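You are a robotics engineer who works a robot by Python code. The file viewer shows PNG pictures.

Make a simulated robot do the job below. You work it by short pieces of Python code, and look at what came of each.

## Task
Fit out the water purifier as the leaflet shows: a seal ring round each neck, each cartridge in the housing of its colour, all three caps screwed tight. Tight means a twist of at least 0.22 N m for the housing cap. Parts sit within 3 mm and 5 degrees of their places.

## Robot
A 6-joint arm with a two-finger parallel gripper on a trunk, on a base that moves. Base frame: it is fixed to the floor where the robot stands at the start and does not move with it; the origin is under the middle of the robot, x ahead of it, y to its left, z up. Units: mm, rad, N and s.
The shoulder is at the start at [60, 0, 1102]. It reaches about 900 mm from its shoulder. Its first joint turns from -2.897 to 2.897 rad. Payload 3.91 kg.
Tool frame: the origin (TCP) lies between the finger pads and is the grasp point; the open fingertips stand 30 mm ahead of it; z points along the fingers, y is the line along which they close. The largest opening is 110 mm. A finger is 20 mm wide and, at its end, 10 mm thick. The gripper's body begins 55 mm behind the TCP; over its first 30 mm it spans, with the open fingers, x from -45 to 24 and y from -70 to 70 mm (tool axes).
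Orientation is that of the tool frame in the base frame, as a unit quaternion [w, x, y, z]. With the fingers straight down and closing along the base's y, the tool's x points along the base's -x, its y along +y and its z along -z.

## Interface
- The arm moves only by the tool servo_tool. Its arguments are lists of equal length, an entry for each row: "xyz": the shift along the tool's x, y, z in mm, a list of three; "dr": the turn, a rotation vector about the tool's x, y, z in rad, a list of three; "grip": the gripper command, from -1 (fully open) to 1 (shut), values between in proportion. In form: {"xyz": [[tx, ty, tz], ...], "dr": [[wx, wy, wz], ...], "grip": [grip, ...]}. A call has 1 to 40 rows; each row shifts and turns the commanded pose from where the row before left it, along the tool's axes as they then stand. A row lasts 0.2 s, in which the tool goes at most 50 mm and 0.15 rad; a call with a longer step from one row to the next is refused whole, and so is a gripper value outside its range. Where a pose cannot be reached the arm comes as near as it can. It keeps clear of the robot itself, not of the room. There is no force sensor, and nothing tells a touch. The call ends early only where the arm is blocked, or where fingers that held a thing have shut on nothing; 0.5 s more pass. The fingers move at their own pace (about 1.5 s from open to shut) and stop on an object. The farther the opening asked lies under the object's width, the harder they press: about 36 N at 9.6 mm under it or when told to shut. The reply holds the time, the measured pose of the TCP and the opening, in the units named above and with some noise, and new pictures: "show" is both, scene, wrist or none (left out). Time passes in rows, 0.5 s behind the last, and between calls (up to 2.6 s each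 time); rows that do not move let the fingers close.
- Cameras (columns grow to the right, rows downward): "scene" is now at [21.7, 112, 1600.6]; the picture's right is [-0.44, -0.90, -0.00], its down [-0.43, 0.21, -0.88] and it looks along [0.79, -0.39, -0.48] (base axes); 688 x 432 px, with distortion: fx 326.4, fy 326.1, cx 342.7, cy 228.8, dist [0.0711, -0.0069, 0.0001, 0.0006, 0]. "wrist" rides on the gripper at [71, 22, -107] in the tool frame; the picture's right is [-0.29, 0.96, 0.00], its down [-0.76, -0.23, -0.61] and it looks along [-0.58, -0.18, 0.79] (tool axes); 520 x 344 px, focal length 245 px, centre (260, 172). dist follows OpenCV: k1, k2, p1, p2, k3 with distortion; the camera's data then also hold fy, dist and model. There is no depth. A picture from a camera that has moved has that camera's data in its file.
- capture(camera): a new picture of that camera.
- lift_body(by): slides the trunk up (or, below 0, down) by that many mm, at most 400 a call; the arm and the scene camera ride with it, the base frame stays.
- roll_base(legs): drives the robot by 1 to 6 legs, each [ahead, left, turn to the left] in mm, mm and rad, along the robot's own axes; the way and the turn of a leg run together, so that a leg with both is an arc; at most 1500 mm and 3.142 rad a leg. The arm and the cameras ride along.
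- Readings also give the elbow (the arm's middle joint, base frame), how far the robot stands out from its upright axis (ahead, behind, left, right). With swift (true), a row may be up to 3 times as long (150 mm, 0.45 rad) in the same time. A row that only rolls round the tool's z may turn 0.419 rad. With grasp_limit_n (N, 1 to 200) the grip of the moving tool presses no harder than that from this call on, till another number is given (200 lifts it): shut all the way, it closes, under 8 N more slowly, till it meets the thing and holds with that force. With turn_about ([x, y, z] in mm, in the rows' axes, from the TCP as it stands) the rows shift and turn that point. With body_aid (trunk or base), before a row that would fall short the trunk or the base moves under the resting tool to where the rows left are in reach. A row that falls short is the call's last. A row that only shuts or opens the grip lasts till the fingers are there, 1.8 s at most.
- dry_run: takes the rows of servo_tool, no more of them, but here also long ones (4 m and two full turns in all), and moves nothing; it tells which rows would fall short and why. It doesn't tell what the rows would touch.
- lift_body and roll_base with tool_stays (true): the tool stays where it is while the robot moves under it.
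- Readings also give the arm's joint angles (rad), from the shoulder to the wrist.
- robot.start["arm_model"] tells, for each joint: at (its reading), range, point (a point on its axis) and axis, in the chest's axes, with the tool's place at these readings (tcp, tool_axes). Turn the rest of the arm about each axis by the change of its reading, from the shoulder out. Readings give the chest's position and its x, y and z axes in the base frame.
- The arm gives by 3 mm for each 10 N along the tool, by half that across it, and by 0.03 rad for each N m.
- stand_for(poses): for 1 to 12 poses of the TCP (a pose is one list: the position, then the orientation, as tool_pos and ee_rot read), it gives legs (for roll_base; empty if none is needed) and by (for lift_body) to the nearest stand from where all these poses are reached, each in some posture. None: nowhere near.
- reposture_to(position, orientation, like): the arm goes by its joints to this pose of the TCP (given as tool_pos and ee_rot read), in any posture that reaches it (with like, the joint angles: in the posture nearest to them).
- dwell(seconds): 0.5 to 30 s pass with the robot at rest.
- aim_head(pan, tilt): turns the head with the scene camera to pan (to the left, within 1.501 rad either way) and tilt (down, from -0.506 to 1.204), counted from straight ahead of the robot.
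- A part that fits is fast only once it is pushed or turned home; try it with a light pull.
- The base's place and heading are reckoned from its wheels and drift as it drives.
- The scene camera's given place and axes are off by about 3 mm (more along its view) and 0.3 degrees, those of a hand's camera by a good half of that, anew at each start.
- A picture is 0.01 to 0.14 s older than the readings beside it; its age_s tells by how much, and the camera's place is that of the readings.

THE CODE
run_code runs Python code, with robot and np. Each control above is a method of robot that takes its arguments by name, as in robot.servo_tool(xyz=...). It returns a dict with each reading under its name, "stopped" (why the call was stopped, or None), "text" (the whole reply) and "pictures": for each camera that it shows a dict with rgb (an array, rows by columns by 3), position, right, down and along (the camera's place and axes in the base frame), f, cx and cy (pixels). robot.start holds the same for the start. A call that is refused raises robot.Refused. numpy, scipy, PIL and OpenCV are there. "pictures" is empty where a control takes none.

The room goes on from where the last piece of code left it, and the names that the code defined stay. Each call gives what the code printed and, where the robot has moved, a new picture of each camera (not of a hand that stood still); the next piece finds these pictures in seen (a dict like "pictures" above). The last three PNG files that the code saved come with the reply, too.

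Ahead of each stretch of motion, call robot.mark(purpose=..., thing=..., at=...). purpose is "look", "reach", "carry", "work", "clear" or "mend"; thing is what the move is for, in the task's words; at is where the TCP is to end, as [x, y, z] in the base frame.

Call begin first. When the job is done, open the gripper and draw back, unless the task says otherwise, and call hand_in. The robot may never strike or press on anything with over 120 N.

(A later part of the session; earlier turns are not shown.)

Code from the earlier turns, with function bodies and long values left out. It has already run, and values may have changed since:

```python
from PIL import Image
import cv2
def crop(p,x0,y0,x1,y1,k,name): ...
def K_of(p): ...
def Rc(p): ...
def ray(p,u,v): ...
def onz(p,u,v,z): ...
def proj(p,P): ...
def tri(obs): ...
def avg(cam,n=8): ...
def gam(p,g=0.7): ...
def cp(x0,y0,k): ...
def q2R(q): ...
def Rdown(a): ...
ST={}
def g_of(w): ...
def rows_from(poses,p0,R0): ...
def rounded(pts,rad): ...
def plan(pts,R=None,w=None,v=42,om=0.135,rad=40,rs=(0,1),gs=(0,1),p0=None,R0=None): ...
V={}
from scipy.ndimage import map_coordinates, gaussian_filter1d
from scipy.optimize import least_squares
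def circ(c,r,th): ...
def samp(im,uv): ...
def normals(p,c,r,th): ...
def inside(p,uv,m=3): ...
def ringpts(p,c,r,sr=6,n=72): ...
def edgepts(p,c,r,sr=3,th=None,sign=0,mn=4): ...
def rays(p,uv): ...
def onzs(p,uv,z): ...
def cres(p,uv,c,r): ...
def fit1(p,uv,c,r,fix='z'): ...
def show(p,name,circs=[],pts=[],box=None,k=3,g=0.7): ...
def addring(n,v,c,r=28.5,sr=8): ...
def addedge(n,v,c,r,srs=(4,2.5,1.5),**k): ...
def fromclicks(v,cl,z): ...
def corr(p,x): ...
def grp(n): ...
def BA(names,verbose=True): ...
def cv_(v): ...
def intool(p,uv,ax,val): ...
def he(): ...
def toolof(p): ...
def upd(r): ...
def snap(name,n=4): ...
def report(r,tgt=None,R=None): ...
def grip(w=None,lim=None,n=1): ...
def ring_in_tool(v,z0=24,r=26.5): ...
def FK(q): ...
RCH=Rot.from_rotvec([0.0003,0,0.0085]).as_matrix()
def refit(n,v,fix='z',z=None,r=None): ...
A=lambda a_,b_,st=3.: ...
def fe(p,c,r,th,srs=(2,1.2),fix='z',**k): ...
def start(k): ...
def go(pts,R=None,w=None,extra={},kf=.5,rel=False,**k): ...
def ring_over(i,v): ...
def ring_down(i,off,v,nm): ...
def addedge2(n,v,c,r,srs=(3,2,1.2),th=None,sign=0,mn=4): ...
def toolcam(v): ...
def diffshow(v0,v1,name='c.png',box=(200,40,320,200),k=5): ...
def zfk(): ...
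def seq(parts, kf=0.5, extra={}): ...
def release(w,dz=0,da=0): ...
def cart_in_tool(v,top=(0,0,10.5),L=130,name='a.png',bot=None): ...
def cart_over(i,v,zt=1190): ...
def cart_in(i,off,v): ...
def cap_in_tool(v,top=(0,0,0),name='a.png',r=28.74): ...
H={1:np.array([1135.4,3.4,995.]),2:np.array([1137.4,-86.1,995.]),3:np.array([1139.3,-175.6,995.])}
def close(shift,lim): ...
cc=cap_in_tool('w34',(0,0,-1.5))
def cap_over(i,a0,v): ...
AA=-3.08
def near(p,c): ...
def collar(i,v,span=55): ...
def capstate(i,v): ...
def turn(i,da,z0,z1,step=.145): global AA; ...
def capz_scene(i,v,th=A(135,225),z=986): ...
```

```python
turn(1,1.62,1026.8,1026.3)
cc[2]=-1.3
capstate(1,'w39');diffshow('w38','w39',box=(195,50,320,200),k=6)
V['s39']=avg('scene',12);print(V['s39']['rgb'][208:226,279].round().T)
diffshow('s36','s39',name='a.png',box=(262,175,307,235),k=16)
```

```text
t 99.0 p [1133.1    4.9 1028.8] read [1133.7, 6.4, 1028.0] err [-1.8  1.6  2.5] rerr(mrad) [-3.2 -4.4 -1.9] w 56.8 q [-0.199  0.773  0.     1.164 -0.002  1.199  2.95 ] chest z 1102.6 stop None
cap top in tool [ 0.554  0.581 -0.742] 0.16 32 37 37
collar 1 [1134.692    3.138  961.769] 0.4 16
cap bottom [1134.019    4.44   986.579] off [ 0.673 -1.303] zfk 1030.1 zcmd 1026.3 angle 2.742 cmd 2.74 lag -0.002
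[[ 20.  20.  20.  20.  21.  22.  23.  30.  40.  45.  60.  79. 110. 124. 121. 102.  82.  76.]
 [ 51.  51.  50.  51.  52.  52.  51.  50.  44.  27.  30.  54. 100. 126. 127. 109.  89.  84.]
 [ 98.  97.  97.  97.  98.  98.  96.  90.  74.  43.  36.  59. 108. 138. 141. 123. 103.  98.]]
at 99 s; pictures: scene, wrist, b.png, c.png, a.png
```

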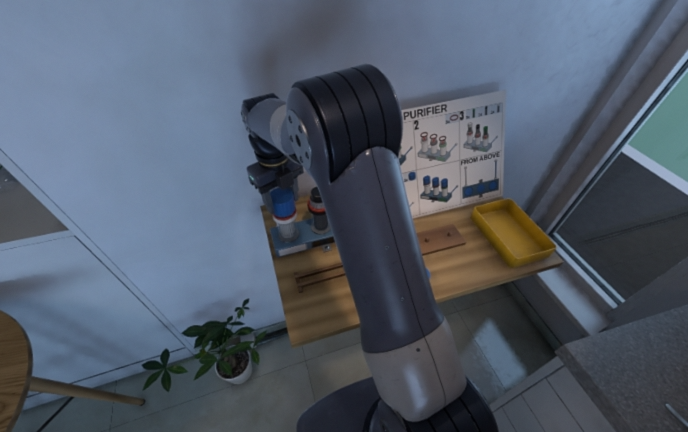

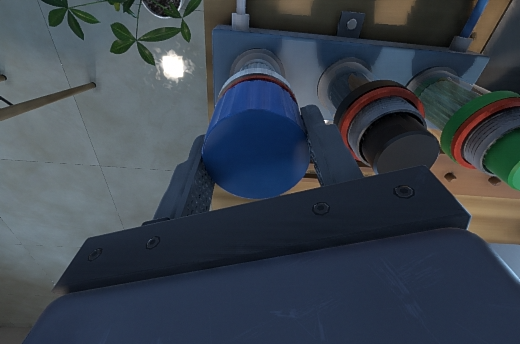

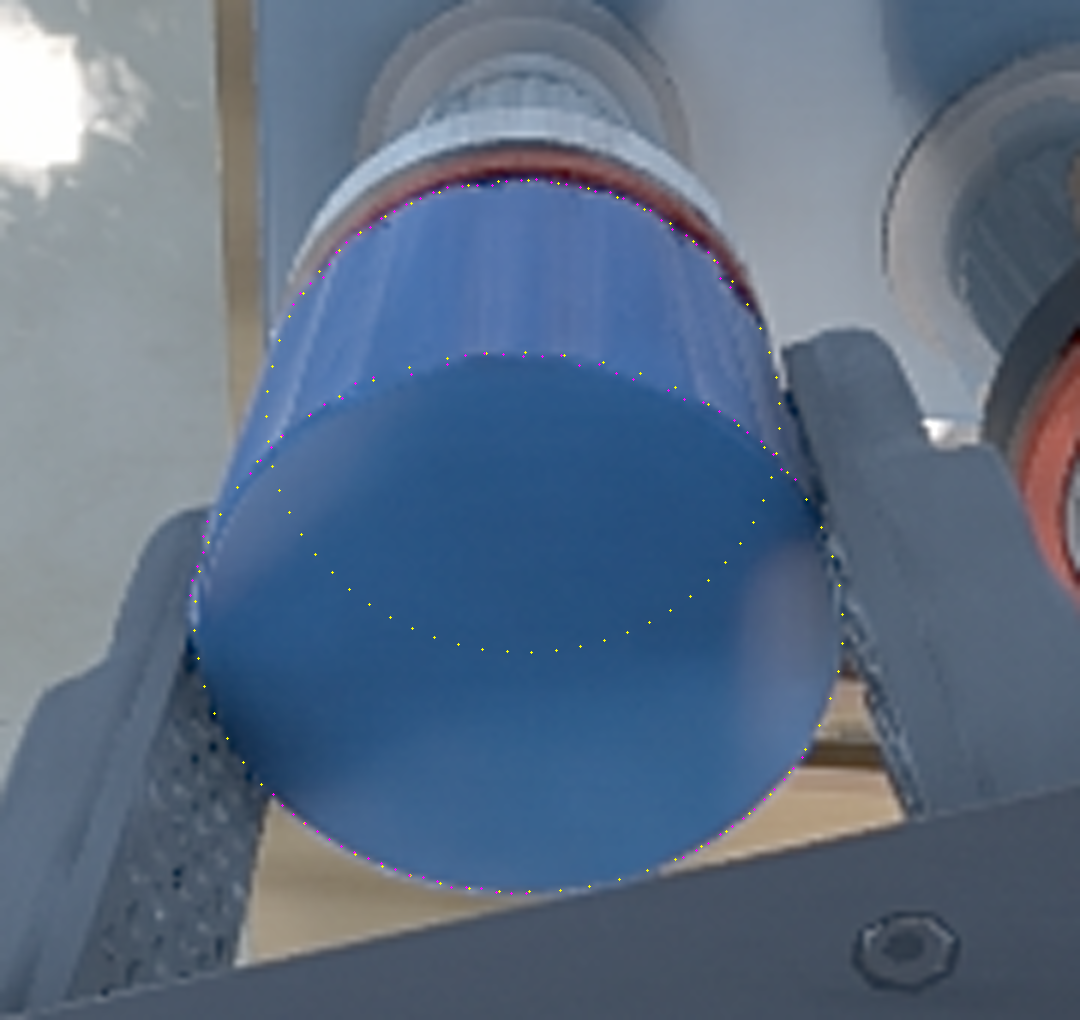

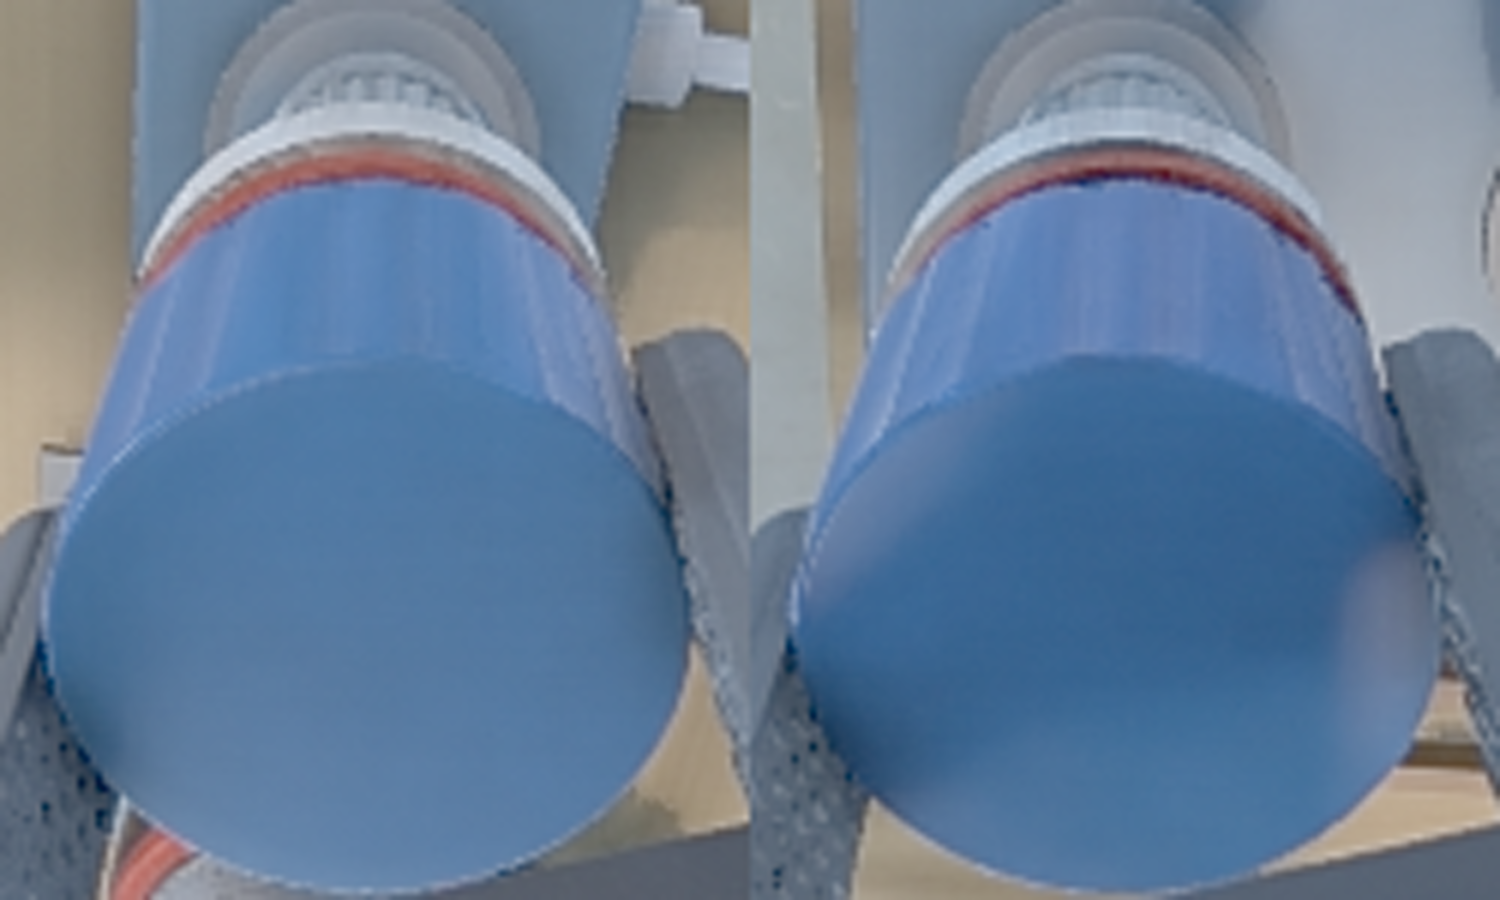

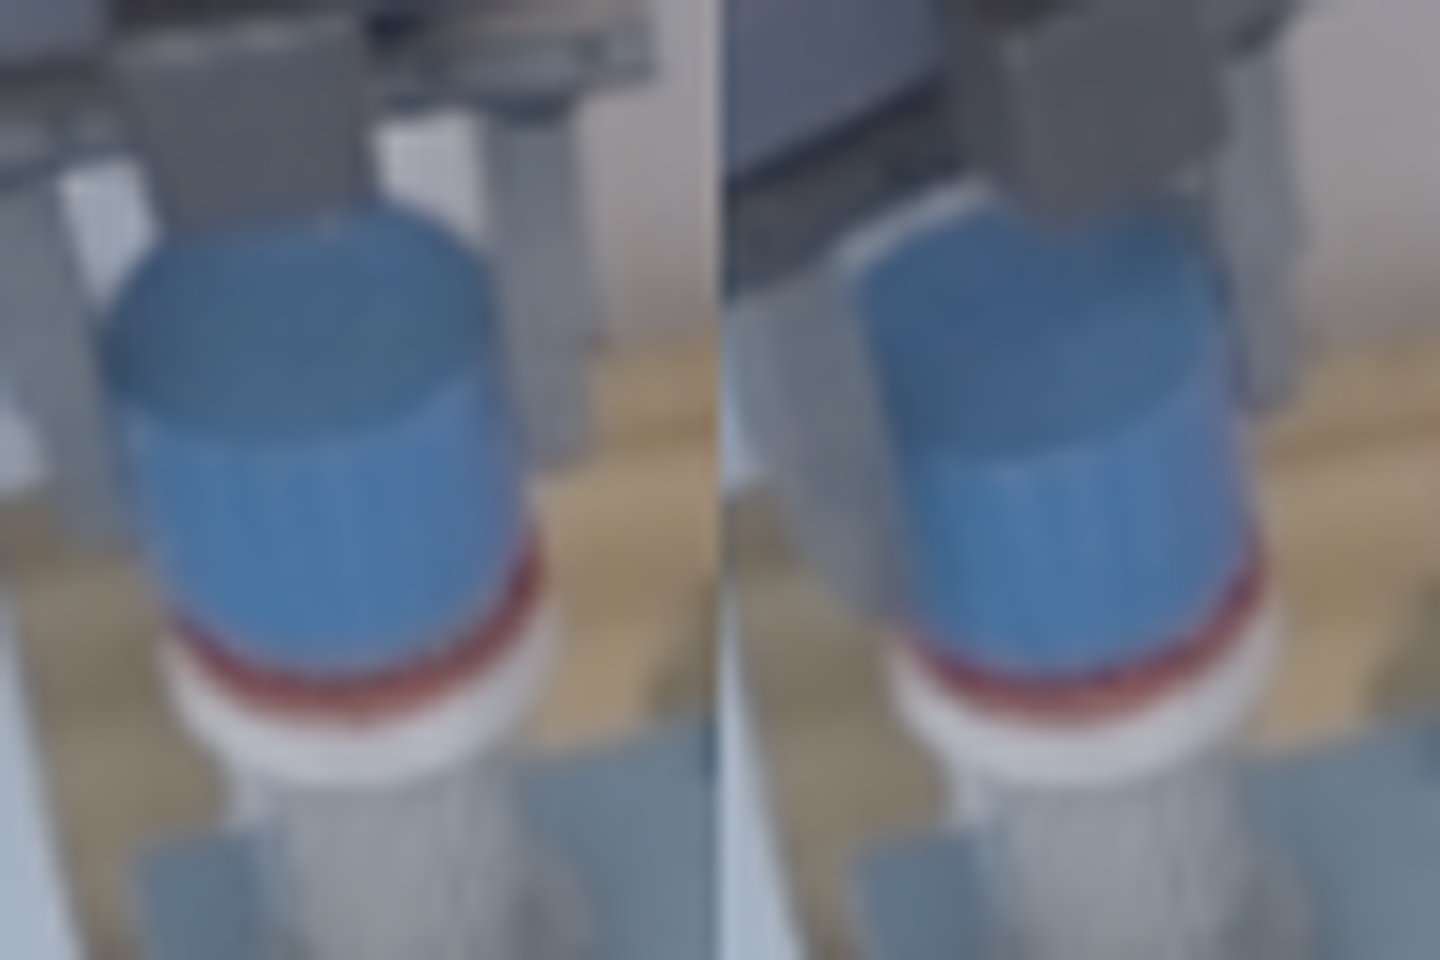

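```python
def windback(a1,dz=0,w=70):
    global AA
    da=a1-AA;n=int(np.ceil(abs(da)/.41))
    r=robot.servo_tool(xyz=[[0,0,-dz]]*(dz!=0)+[[0,0,0]]*(n+1),dr=[[0,0,0]]*(1+(dz!=0))+[[0,0,da/n]]*n,grip=[1]*(dz!=0)+[g_of(w)]*(n+1));upd(r);ST['g']=g_of(w)
    AA=a1;ST['cp']=ST['cp']+[0,0,dz];ST['cR']=Rdown(AA);report(r,ST['cp'],ST['cR'])
windback(-3.1,2.5)
capstate(1,'w40')
```

```text
t 103.2 p [1135.2    3.3 1028.6] read [1132.8, 3.4, 1028.1] err [ 0.2  0.  -0.2] rerr(mrad) [0.8 1.  2.9] w 70.2 q [-0.197  0.775  0.     1.164  0.002  1.203 -2.897] chest z 1102.5 stop None
cap top in tool [ 1.714 -1.185 -1.658] 0.13 32 36 33
collar 1 [1136.031    4.682  961.769] 0.18 37
cap bottom [1136.875    4.487  987.275] off [-0.843  0.195] zfk 1029.0 zcmd 1028.8 angle -3.102 cmd -3.1 lag 0.002
at 103 s; pictures: scene, wrist, b.png
```

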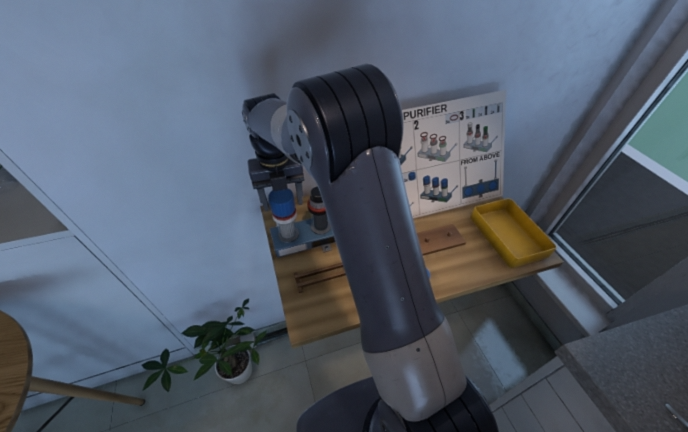

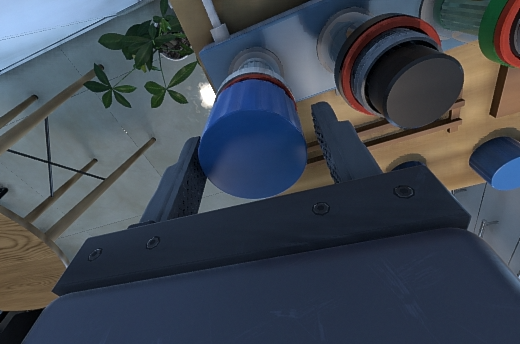

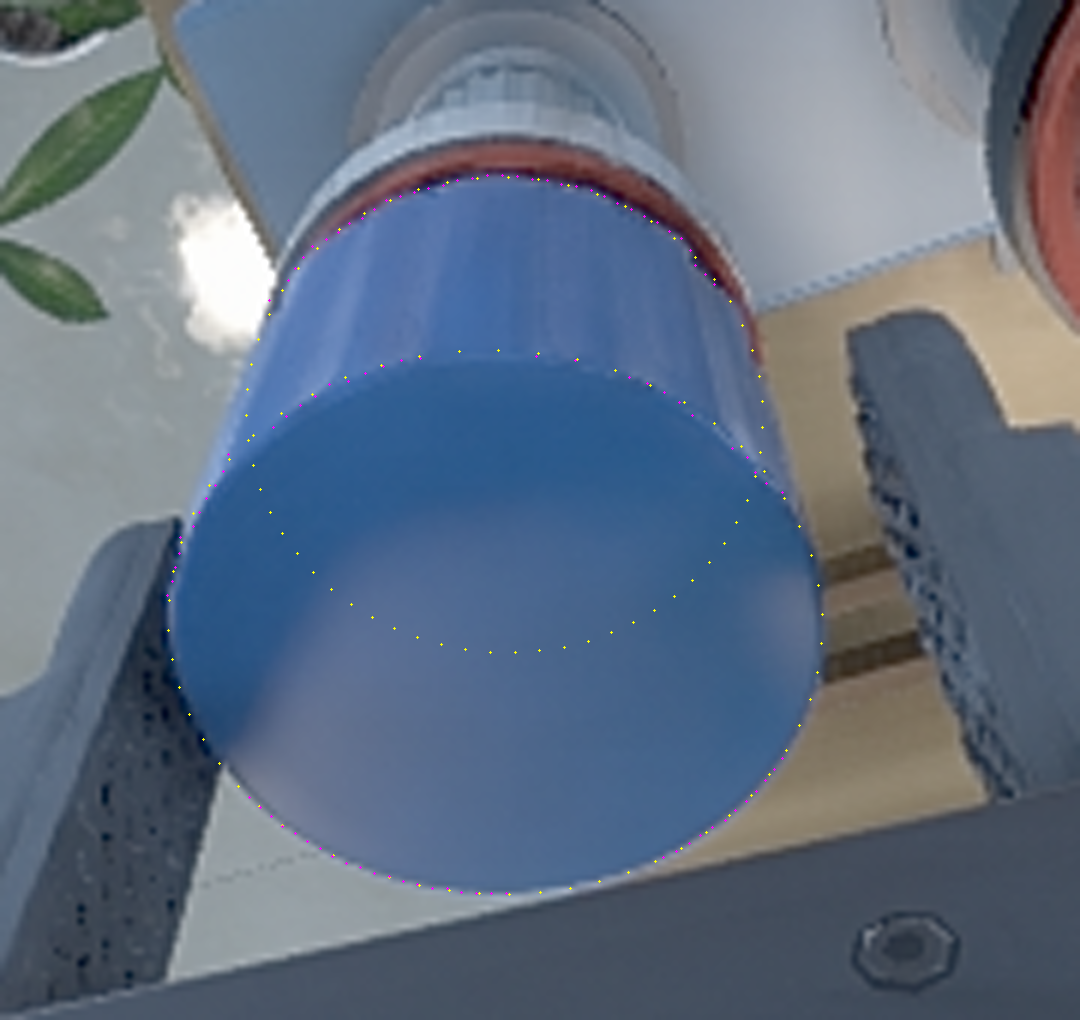

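```python
def close2(shift,lim):
    sh=np.array(shift,float)
    r=robot.servo_tool(xyz=[sh.tolist(),[0,0,0]],dr=[[0,0,0]]*2,grip=[1,1],grasp_limit_n=lim);upd(r);ST['g']=1.
    ST['cp']=ST['cp']+ST['cR']@sh;report(r,ST['cp'],ST['cR'])
def turn2(da,pitch=3.,step=.145,dz0=0):
    global AA
    n=int(np.ceil(abs(da)/step));dz=pitch*da/2/np.pi
    xyz=[[0,0,dz/n] for k in range(n)];xyz[0][2]+=dz0
    r=robot.servo_tool(xyz=xyz,dr=[[0,0,da/n]]*n,grip=[ST['g']]*n);upd(r);AA+=da
    ST['cp']=ST['cp']-[0,0,dz+dz0];ST['cR']=Rdown(AA);report(r,ST['cp'],ST['cR'])
    lag=AA-(ST['q'][6]+ST['q'][0]-.0085);print('   a',round(AA,2),'lag',round(lag,4),'zfk',round(zfk(),1))
    if r['stopped']: print(r['text'])
    return lag,r['stopped']
close2([1.2,-1.5,0],10);snap('w41')
for k in range(3):
    lag,st=turn2(1.15,dz0=1.0 if k==0 else 0);snap('w42_%d'%k)
    if lag>.008 or st: break
capstate(1,'w42');diffshow('w41','w42',box=(195,50,320,200),k=6)
```

```text
t 104.0 p [1135.     5.  1028.4] read [1133.1, 5.6, 1028.2] err [-1.2  0.2 -0.4] rerr(mrad) [-4.3 -0.2  3.1] w 59.8 q [-0.202  0.775  0.     1.164 -0.003  1.201 -2.89 ] chest z 1102.5 stop None
t 106.2 p [1133.8    6.  1027.6] read [1134.7, 7.0, 1027.1] err [-2.4  1.2  0.3] rerr(mrad) [ 0.8 -1.  -0.5] w 57.5 q [-0.201  0.778  0.     1.161  0.002  1.201 -1.74 ] chest z 1102.5 stop None
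   a -1.95 lag -0.0005 zfk 1028.3
t 108.1 p [1135.7    5.3 1025.8] read [1135.6, 6.4, 1025.7] err [-0.5  0.6 -0.9] rerr(mrad) [ 1.7 -5.1 -6.9] w 57.5 q [-0.201  0.78   0.     1.159  0.     1.196 -0.583] chest z 1101.5 stop None
   a -0.8 lag -0.0075 zfk 1027.8
t 110.0 p [1135.9    5.1 1026.3] read [1135.6, 5.2, 1026.2] err [-0.3  0.3  0.2] rerr(mrad) [-3.1 -7.6 -8.1] w 57.5 q [-0.201  0.782  0.     1.161 -0.005  1.196  0.569] chest z 1101.6 stop None
   a 0.35 lag -0.0095 zfk 1026.2
cap top in tool [ 5.072  2.152 -7.02 ] 0.28 26 35 18
collar 1 [1136.781    5.15   961.769] 0.1 37
cap bottom [1132.155    8.737  990.294] off [ 4.627 -3.587] zfk 1026.2 zcmd 1026.2 angle 0.359 cmd 0.35 lag -0.01
at 110 s; pictures: scene, wrist, b.png, c.png
```

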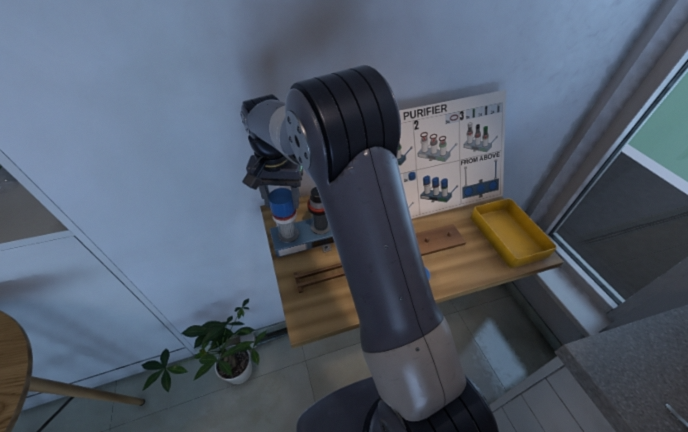

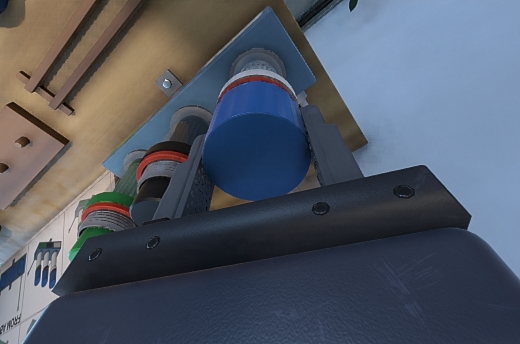

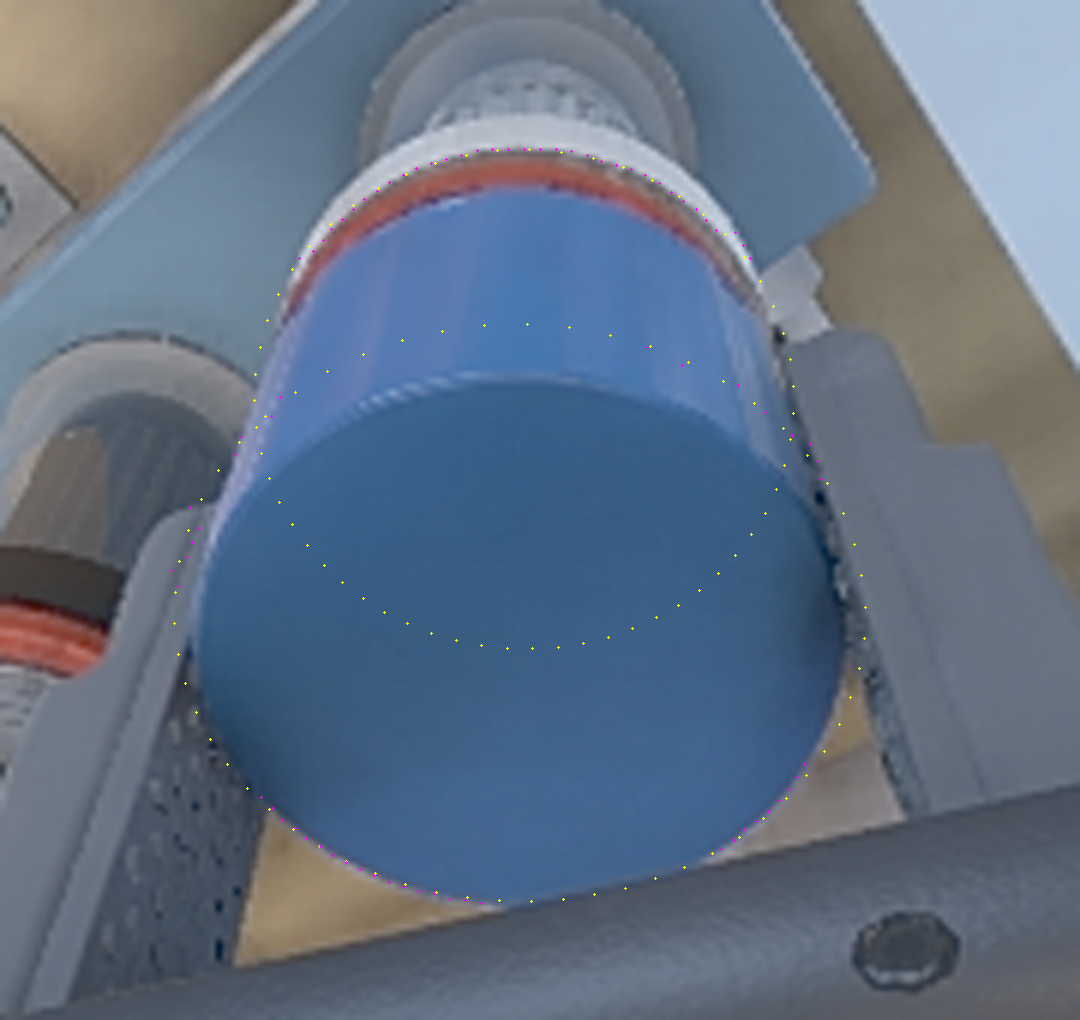

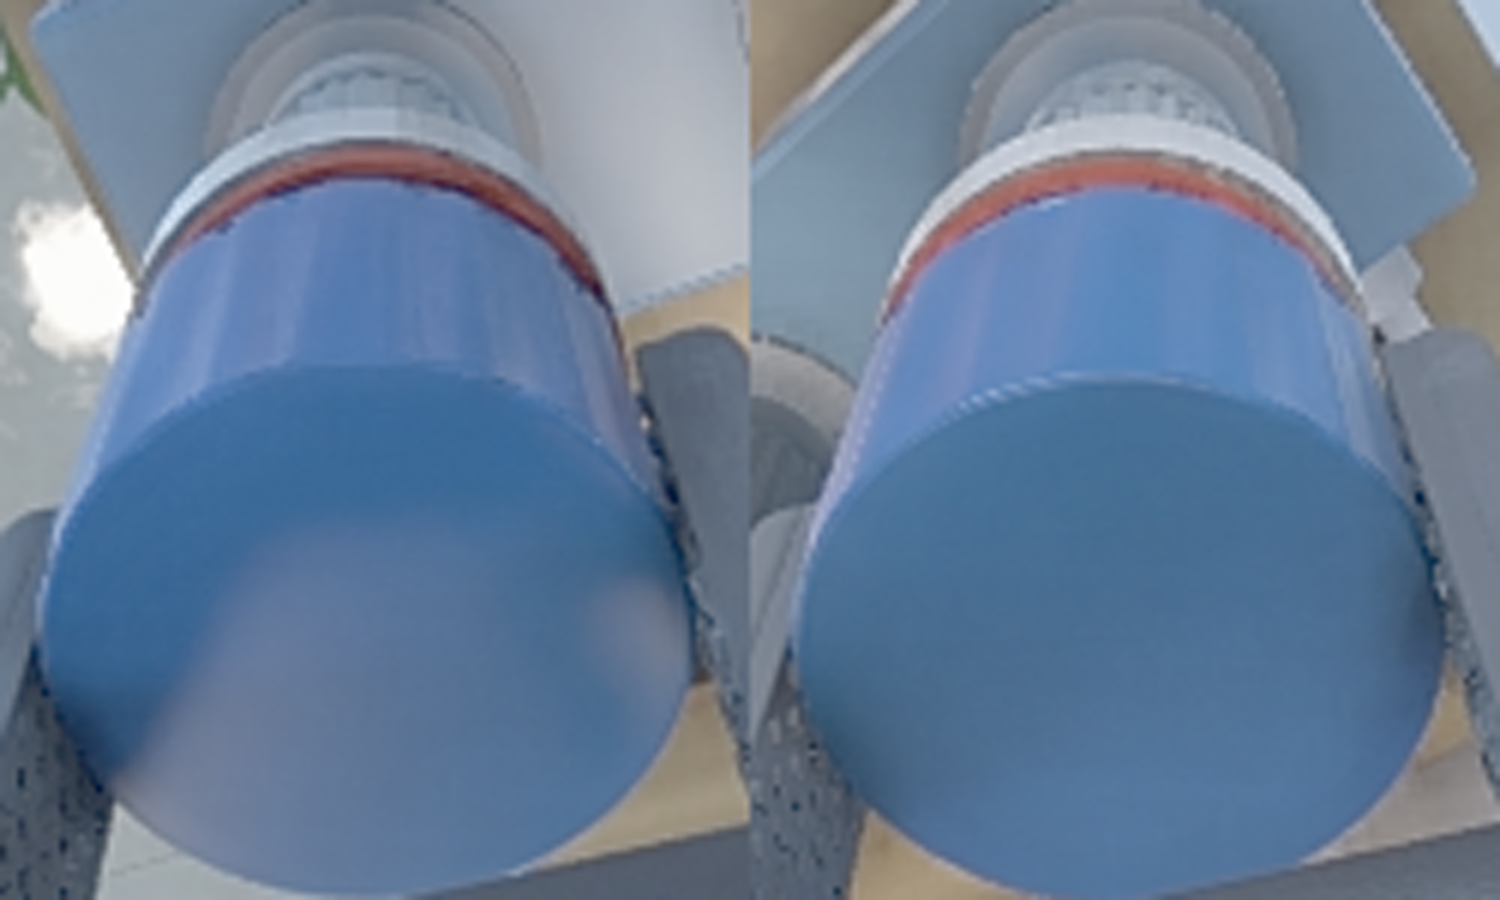

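```python
def blueedge(q,c,r,sr,th):
    uv,nn=normals(q,c,r,th);t=np.arange(-sr-1.5,sr+1.51,.1);out=[]
    for u,d_ in zip(uv,nn):
        s_=samp(q['rgb'],u+t[:,None]*d_);g=-gaussian_filter1d(s_[:,2]-.6*s_[:,0],5,order=1)[15:-15]*10;i=g.argmax()
        if g[i]>3 and 0<i<len(g)-1: out.append(u+d_*t[15+i])
    return np.array(out)
def cap_in_tool(v,top=(0,0,0),name='a.png',r=28.74,pr=True):
    q=toolcam(v);c=np.array(top,float);t1=A(125,265);t2=A(-45,75)
    for sr in (5,2.5,1.5):
        u1=blueedge(q,c,r,sr,t1);u2=blueedge(q,c+[0,0,43],r,sr,t2)
        u1=u1[u1[:,1]<(238-(u1[:,0]-85)*72/340.-3)]
        f=lambda x:np.r_[cres(q,u1,x,r),cres(q,u2,x+[0,0,43],r),(x[2]-top[2])*.2]
        o=least_squares(f,c,loss='soft_l1',f_scale=.3);c=o.x
    if pr: print('cap top in tool',c,np.median(abs(o.fun)).round(2),len(u1),len(u2))
    if name: show(q,name,circs=[(c,r),(c+[0,0,43],r)],pts=[u1,u2],box=(170,50,350,220),k=5,g=.6)
    return c
def unwrap(vs,name='a.png'):
    rows=[]
    for v in vs:
        q=toolcam(v);c=cap_in_tool(v,(.5,.4,-1),None,pr=False);th=np.radians(np.arange(-45,78,.1))
        p=cv_(v);print(v,c.round(1),'cap top z',round((p['tp']+p['tR']@c)[2],1),'fk',round((RCH@FK(p['q'])[0])[2]+1101.7-c[2],1))
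        im=np.array([samp(q['rgb'],proj(q,circ(c+[0,0,z],28.74,th))) for z in np.linspace(6,37,70)])
        im=im-gaussian_filter1d(im,90,axis=1);im=np.clip(128+im/im.std()*45,0,255).astype(np.uint8).copy()
        cv2.putText(im,v,(3,20),0,.7,(255,0,0),2);rows+= [im,np.zeros((4,)+im.shape[1:],np.uint8)]
    Image.fromarray(np.concatenate(rows)).save(name)
unwrap(['w34','w35','w36','w37','w38','w39','w40','w41','w42_0','w42_1','w42_2'])
V['s42']=avg('scene',12);print(V['s42']['rgb'][208:226,279].round().T)
diffshow('s36','s42',name='b.png',box=(262,175,307,235),k=16)
```

```text
w34 [ 0.8  0.6 -0.9] cap top z 894.1 fk 893.5
w35 [ 1.3  0.8 -1.8] cap top z 1047.2 fk 1048.0
w36 [ 1.   0.6 -1.5] cap top z 1034.1 fk 1033.2
w37 [0.4 0.5 1.7] cap top z 1029.5 fk 1029.9
w38 [ 1.   0.6 -1.6] cap top z 1031.8 fk 1032.1
w39 [ 0.9  0.5 -1.7] cap top z 1030.6 fk 1031.8
w40 [ 2.2 -1.1 -3.1] cap top z 1031.8 fk 1032.1
w41 [ 1.4  0.5 -3.6] cap top z 1031.5 fk 1032.6
w42_0 [ 1.6  0.8 -4. ] cap top z 1031.6 fk 1032.3
w42_1 [0.5 0.3 0.1] cap top z 1025.8 fk 1027.8
w42_2 [ 0.6  0.7 -3.2] cap top z 1029.5 fk 1029.4
[[ 21.  21.  21.  21.  21.  21.  22.  26.  36.  39.  54.  77. 104. 125. 122. 104.  79.  74.]
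 [ 53.  53.  53.  52.  53.  53.  53.  52.  48.  30.  27.  51.  92. 125. 128. 112.  87.  82.]
 [104. 103. 103. 103. 103. 102. 102.  99.  87.  55.  38.  57. 100. 137. 141. 126. 100.  95.]]
at 110 s; pictures: a.png, b.png
```

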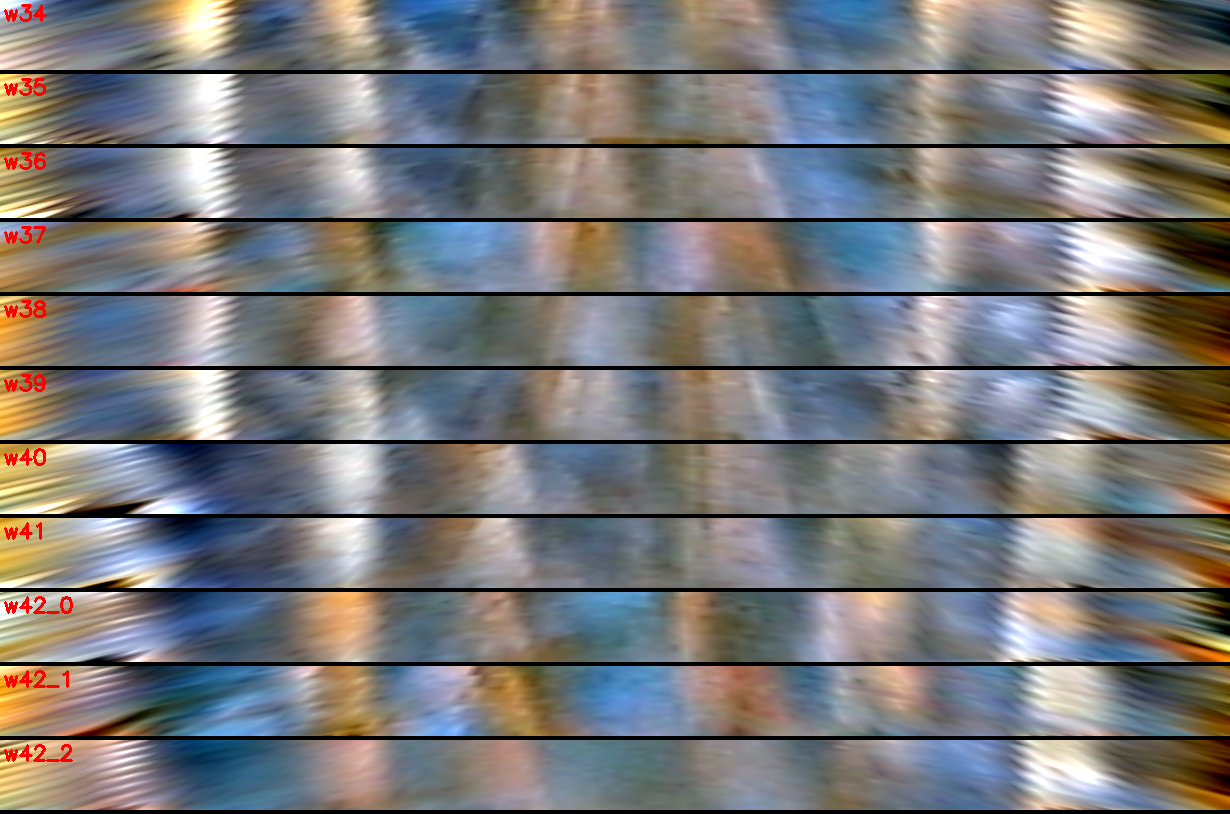

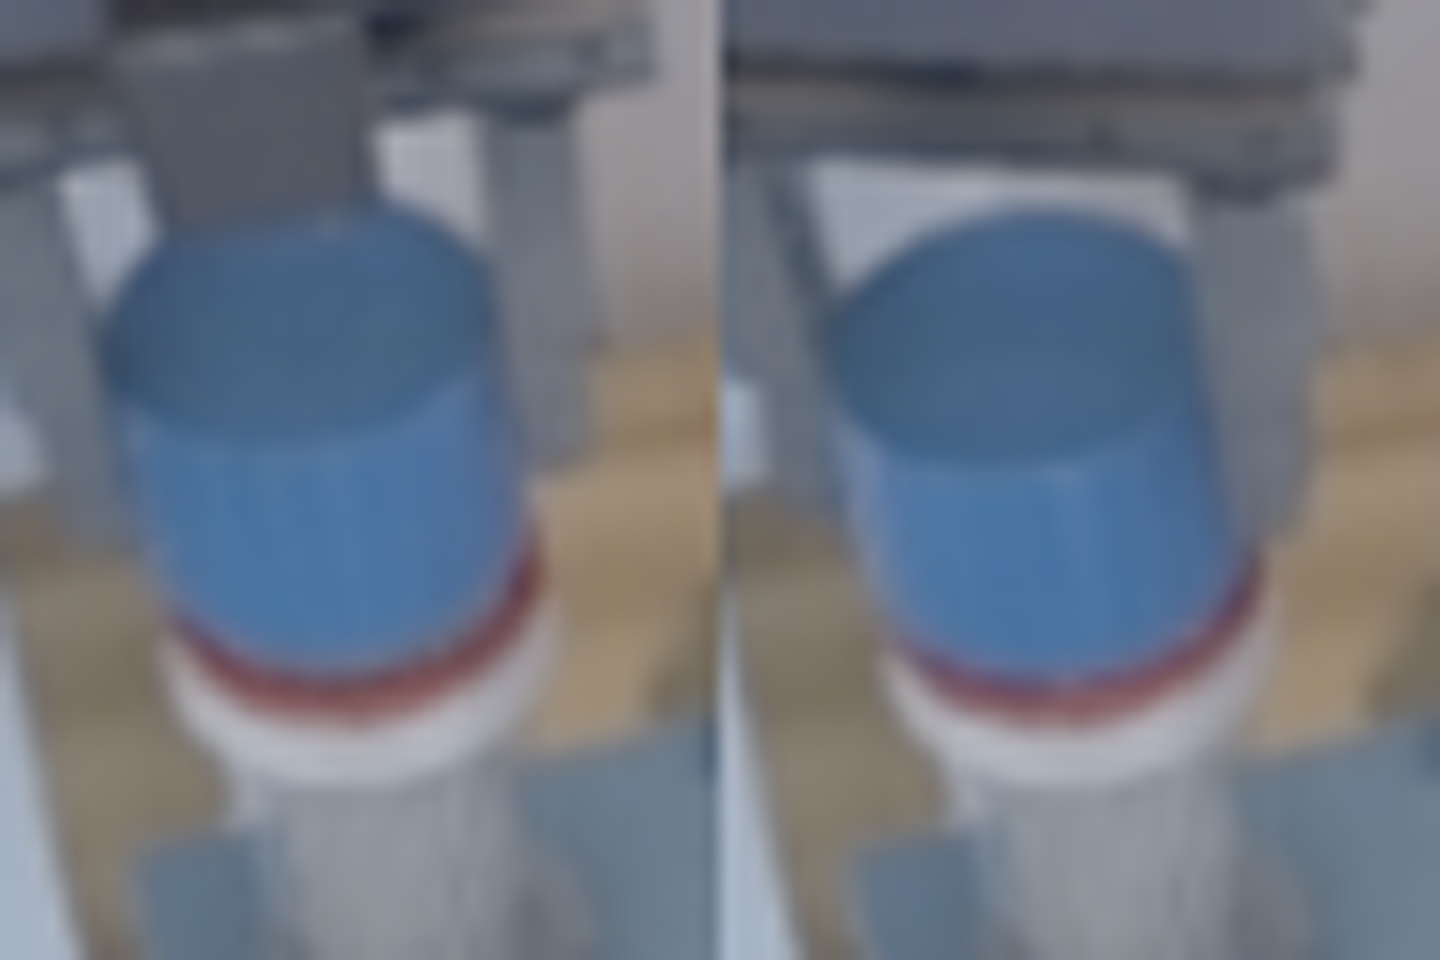

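```python
vs=['w42_2']
for k in range(2):
    lag,st=turn2(1.18);snap('w43_%d'%k);vs.append('w43_%d'%k)
    if lag>.006 or st: break
unwrap(vs)
V['s43']=avg('scene',12);print(V['s43']['rgb'][208:226,279].round().T)
diffshow('s42','s43',name='b.png',box=(262,175,307,235),k=16)
```

```text
t 112.1 p [1134.5    4.4 1025.7] read [1136.1, 5.8, 1025.2] err [-1.7 -0.3  0.1] rerr(mrad) [-3.4 -2.7 -2.6] w 57.5 q [-0.201  0.784  0.     1.161 -0.003  1.194  1.744] chest z 1103.2 stop None
   a 1.53 lag -0.0045 zfk 1025.1
t 114.2 p [1136.     5.8 1023. ] read [1133.5, 6.4, 1025.0] err [-0.2  1.  -2. ] rerr(mrad) [-3.3 -3.8 -3.1] w 57.5 q [-0.201  0.782  0.     1.164 -0.003  1.192  2.923] chest z 1103.3 stop None
   a 2.71 lag -0.0035 zfk 1025.2
w42_2 [ 0.6  0.7 -3.2] cap top z 1029.5 fk 1029.4
w43_0 [-0.3  0.6 -2.2] cap top z 1027.9 fk 1027.3
w43_1 [ 0.1  0.5 -3.8] cap top z 1026.8 fk 1029.1
[[ 21.  20.  20.  20.  20.  20.  20.  23.  31.  39.  52.  74. 104. 125. 123. 103.  78.  72.]
 [ 52.  51.  51.  51.  51.  51.  51.  51.  47.  35.  30.  50.  92. 126. 128. 110.  86.  81.]
 [101. 100.  98.  99.  98.  98.  98.  96.  87.  64.  45.  58. 100. 137. 142. 124.  98.  93.]]
at 114 s; pictures: scene, wrist, a.png, b.png
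```

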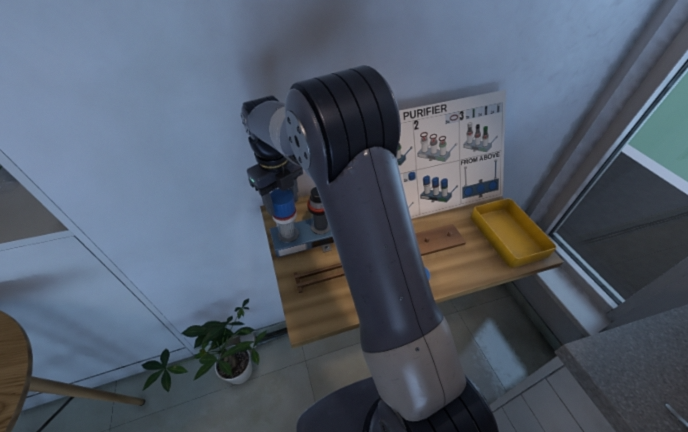

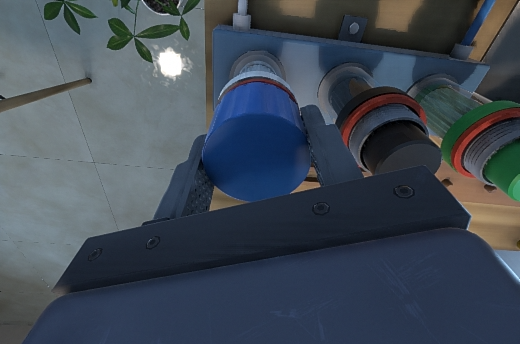

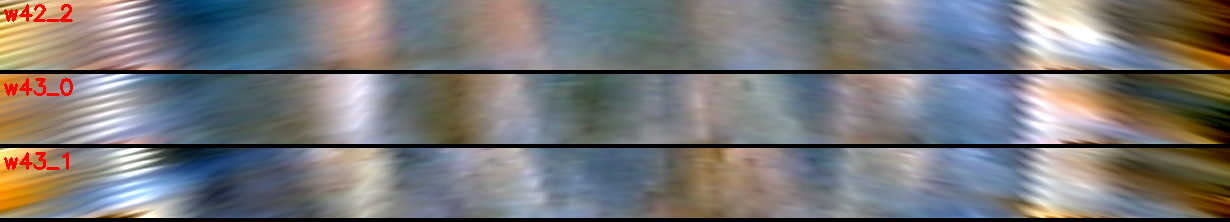

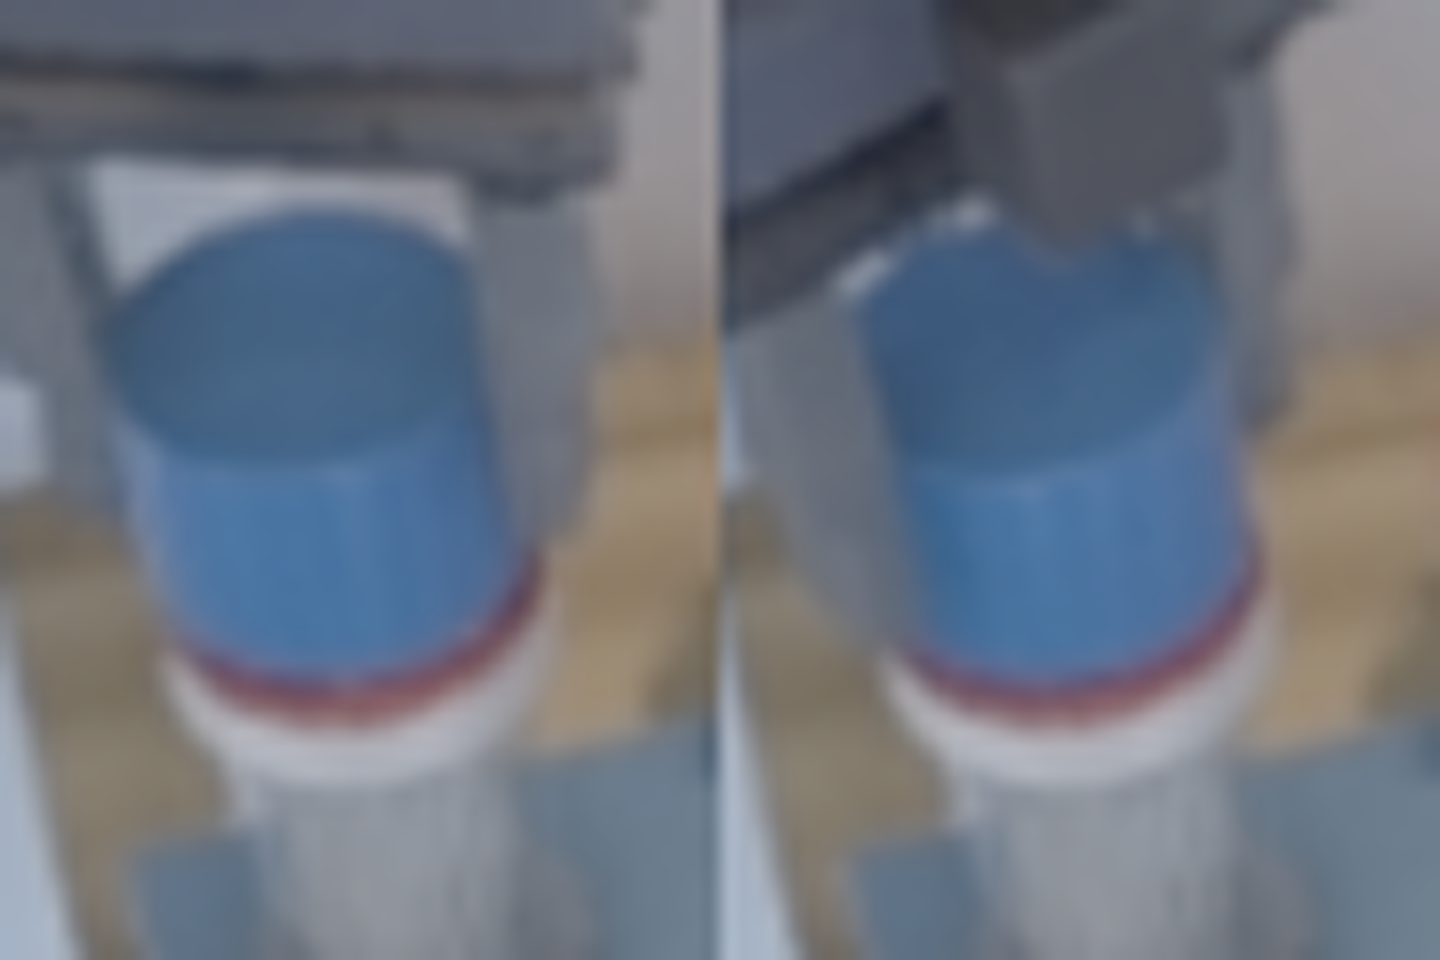

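```python
windback(-3.1)
snap('w44');c2=cap_in_tool('w44',(.3,.4,-3),None)
sh=np.r_[(c2[:2]-[.3,.5])*.8,0]
def close2(shift,lim):
    sh=np.array(shift,float)
    r=robot.servo_tool(xyz=[sh.tolist(),[0,0,0]],dr=[[0,0,0]]*2,grip=[ST['g'],1],grasp_limit_n=lim);upd(r);ST['g']=1.
    ST['cp']=ST['cp']+ST['cR']@sh;report(r,ST['cp'],ST['cR'])
close2(np.clip(sh,-1.5,1.5),10);snap('w45');vs=['w45']
for k in range(2):
    lag,st=turn2(.92);snap('w45_%d'%k);vs.append('w45_%d'%k)
    if lag>.004 or st: break
unwrap(vs)
V['s45']=avg('scene',12);print(V['s45']['rgb'][208:226,279].round().T)
diffshow('s43','s45',name='b.png',box=(262,175,307,235),k=16)
```

```text
t 118.0 p [1134.5    7.  1022.6] read [1133.7, 7.0, 1022.9] err [-1.6  2.2 -2.4] rerr(mrad) [-0.5  0.3 -1.4] w 70.1 q [-0.201  0.784  0.     1.166 -0.002  1.192 -2.887] chest z 1103.2 stop None
cap top in tool [ 0.979  1.179 -5.504] 0.16 20 39
t 119.5 p [1134.3    5.  1021.2] read [1135.2, 6.7, 1023.5] err [-2.4  0.8 -3.8] rerr(mrad) [ 2.6  2.  -1.7] w 57.3 q [-0.199  0.787  0.     1.162  0.003  1.194 -2.892] chest z 1103.2 stop None
t 121.3 p [1135.2    4.3 1022.1] read [1135.5, 7.2, 1023.1] err [-1.5  0.1 -2.5] rerr(mrad) [ 4.4 -1.1 -2.2] w 57.3 q [-0.199  0.785  0.     1.166  0.005  1.189 -1.972] chest z 1101.8 stop None
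   a -2.18 lag -0.0005 zfk 1023.0
t 123.0 p [1135.3    5.5 1022. ] read [1135.4, 6.6, 1021.9] err [-1.4  1.3 -2.1] rerr(mrad) [ 2.5 -3.2 -3.6] w 57.3 q [-0.199  0.785  0.     1.166  0.003  1.183 -1.049] chest z 1101.8 stop None
   a -1.26 lag -0.0035 zfk 1023.0
w45 [ 0.5  0.7 -6. ] cap top z 1027.3 fk 1029.2
w45_0 [ 0.5  1.  -6.2] cap top z 1028.3 fk 1029.2
w45_1 [ 0.   0.5 -4.2] cap top z 1026.2 fk 1027.2
[[ 48.  46.  46.  44.  45.  45.  45.  45.  46.  50.  56.  72. 107. 125. 122. 102.  82.  75.]
 [ 54.  52.  52.  51.  52.  52.  51.  51.  50.  48.  44.  57.  99. 127. 128. 110.  89.  84.]
 [ 66.  64.  64.  62.  63.  63.  62.  62.  61.  57.  52.  64. 108. 139. 141. 123. 102.  97.]]
at 123 s; pictures: scene, wrist, a.png, b.png
```

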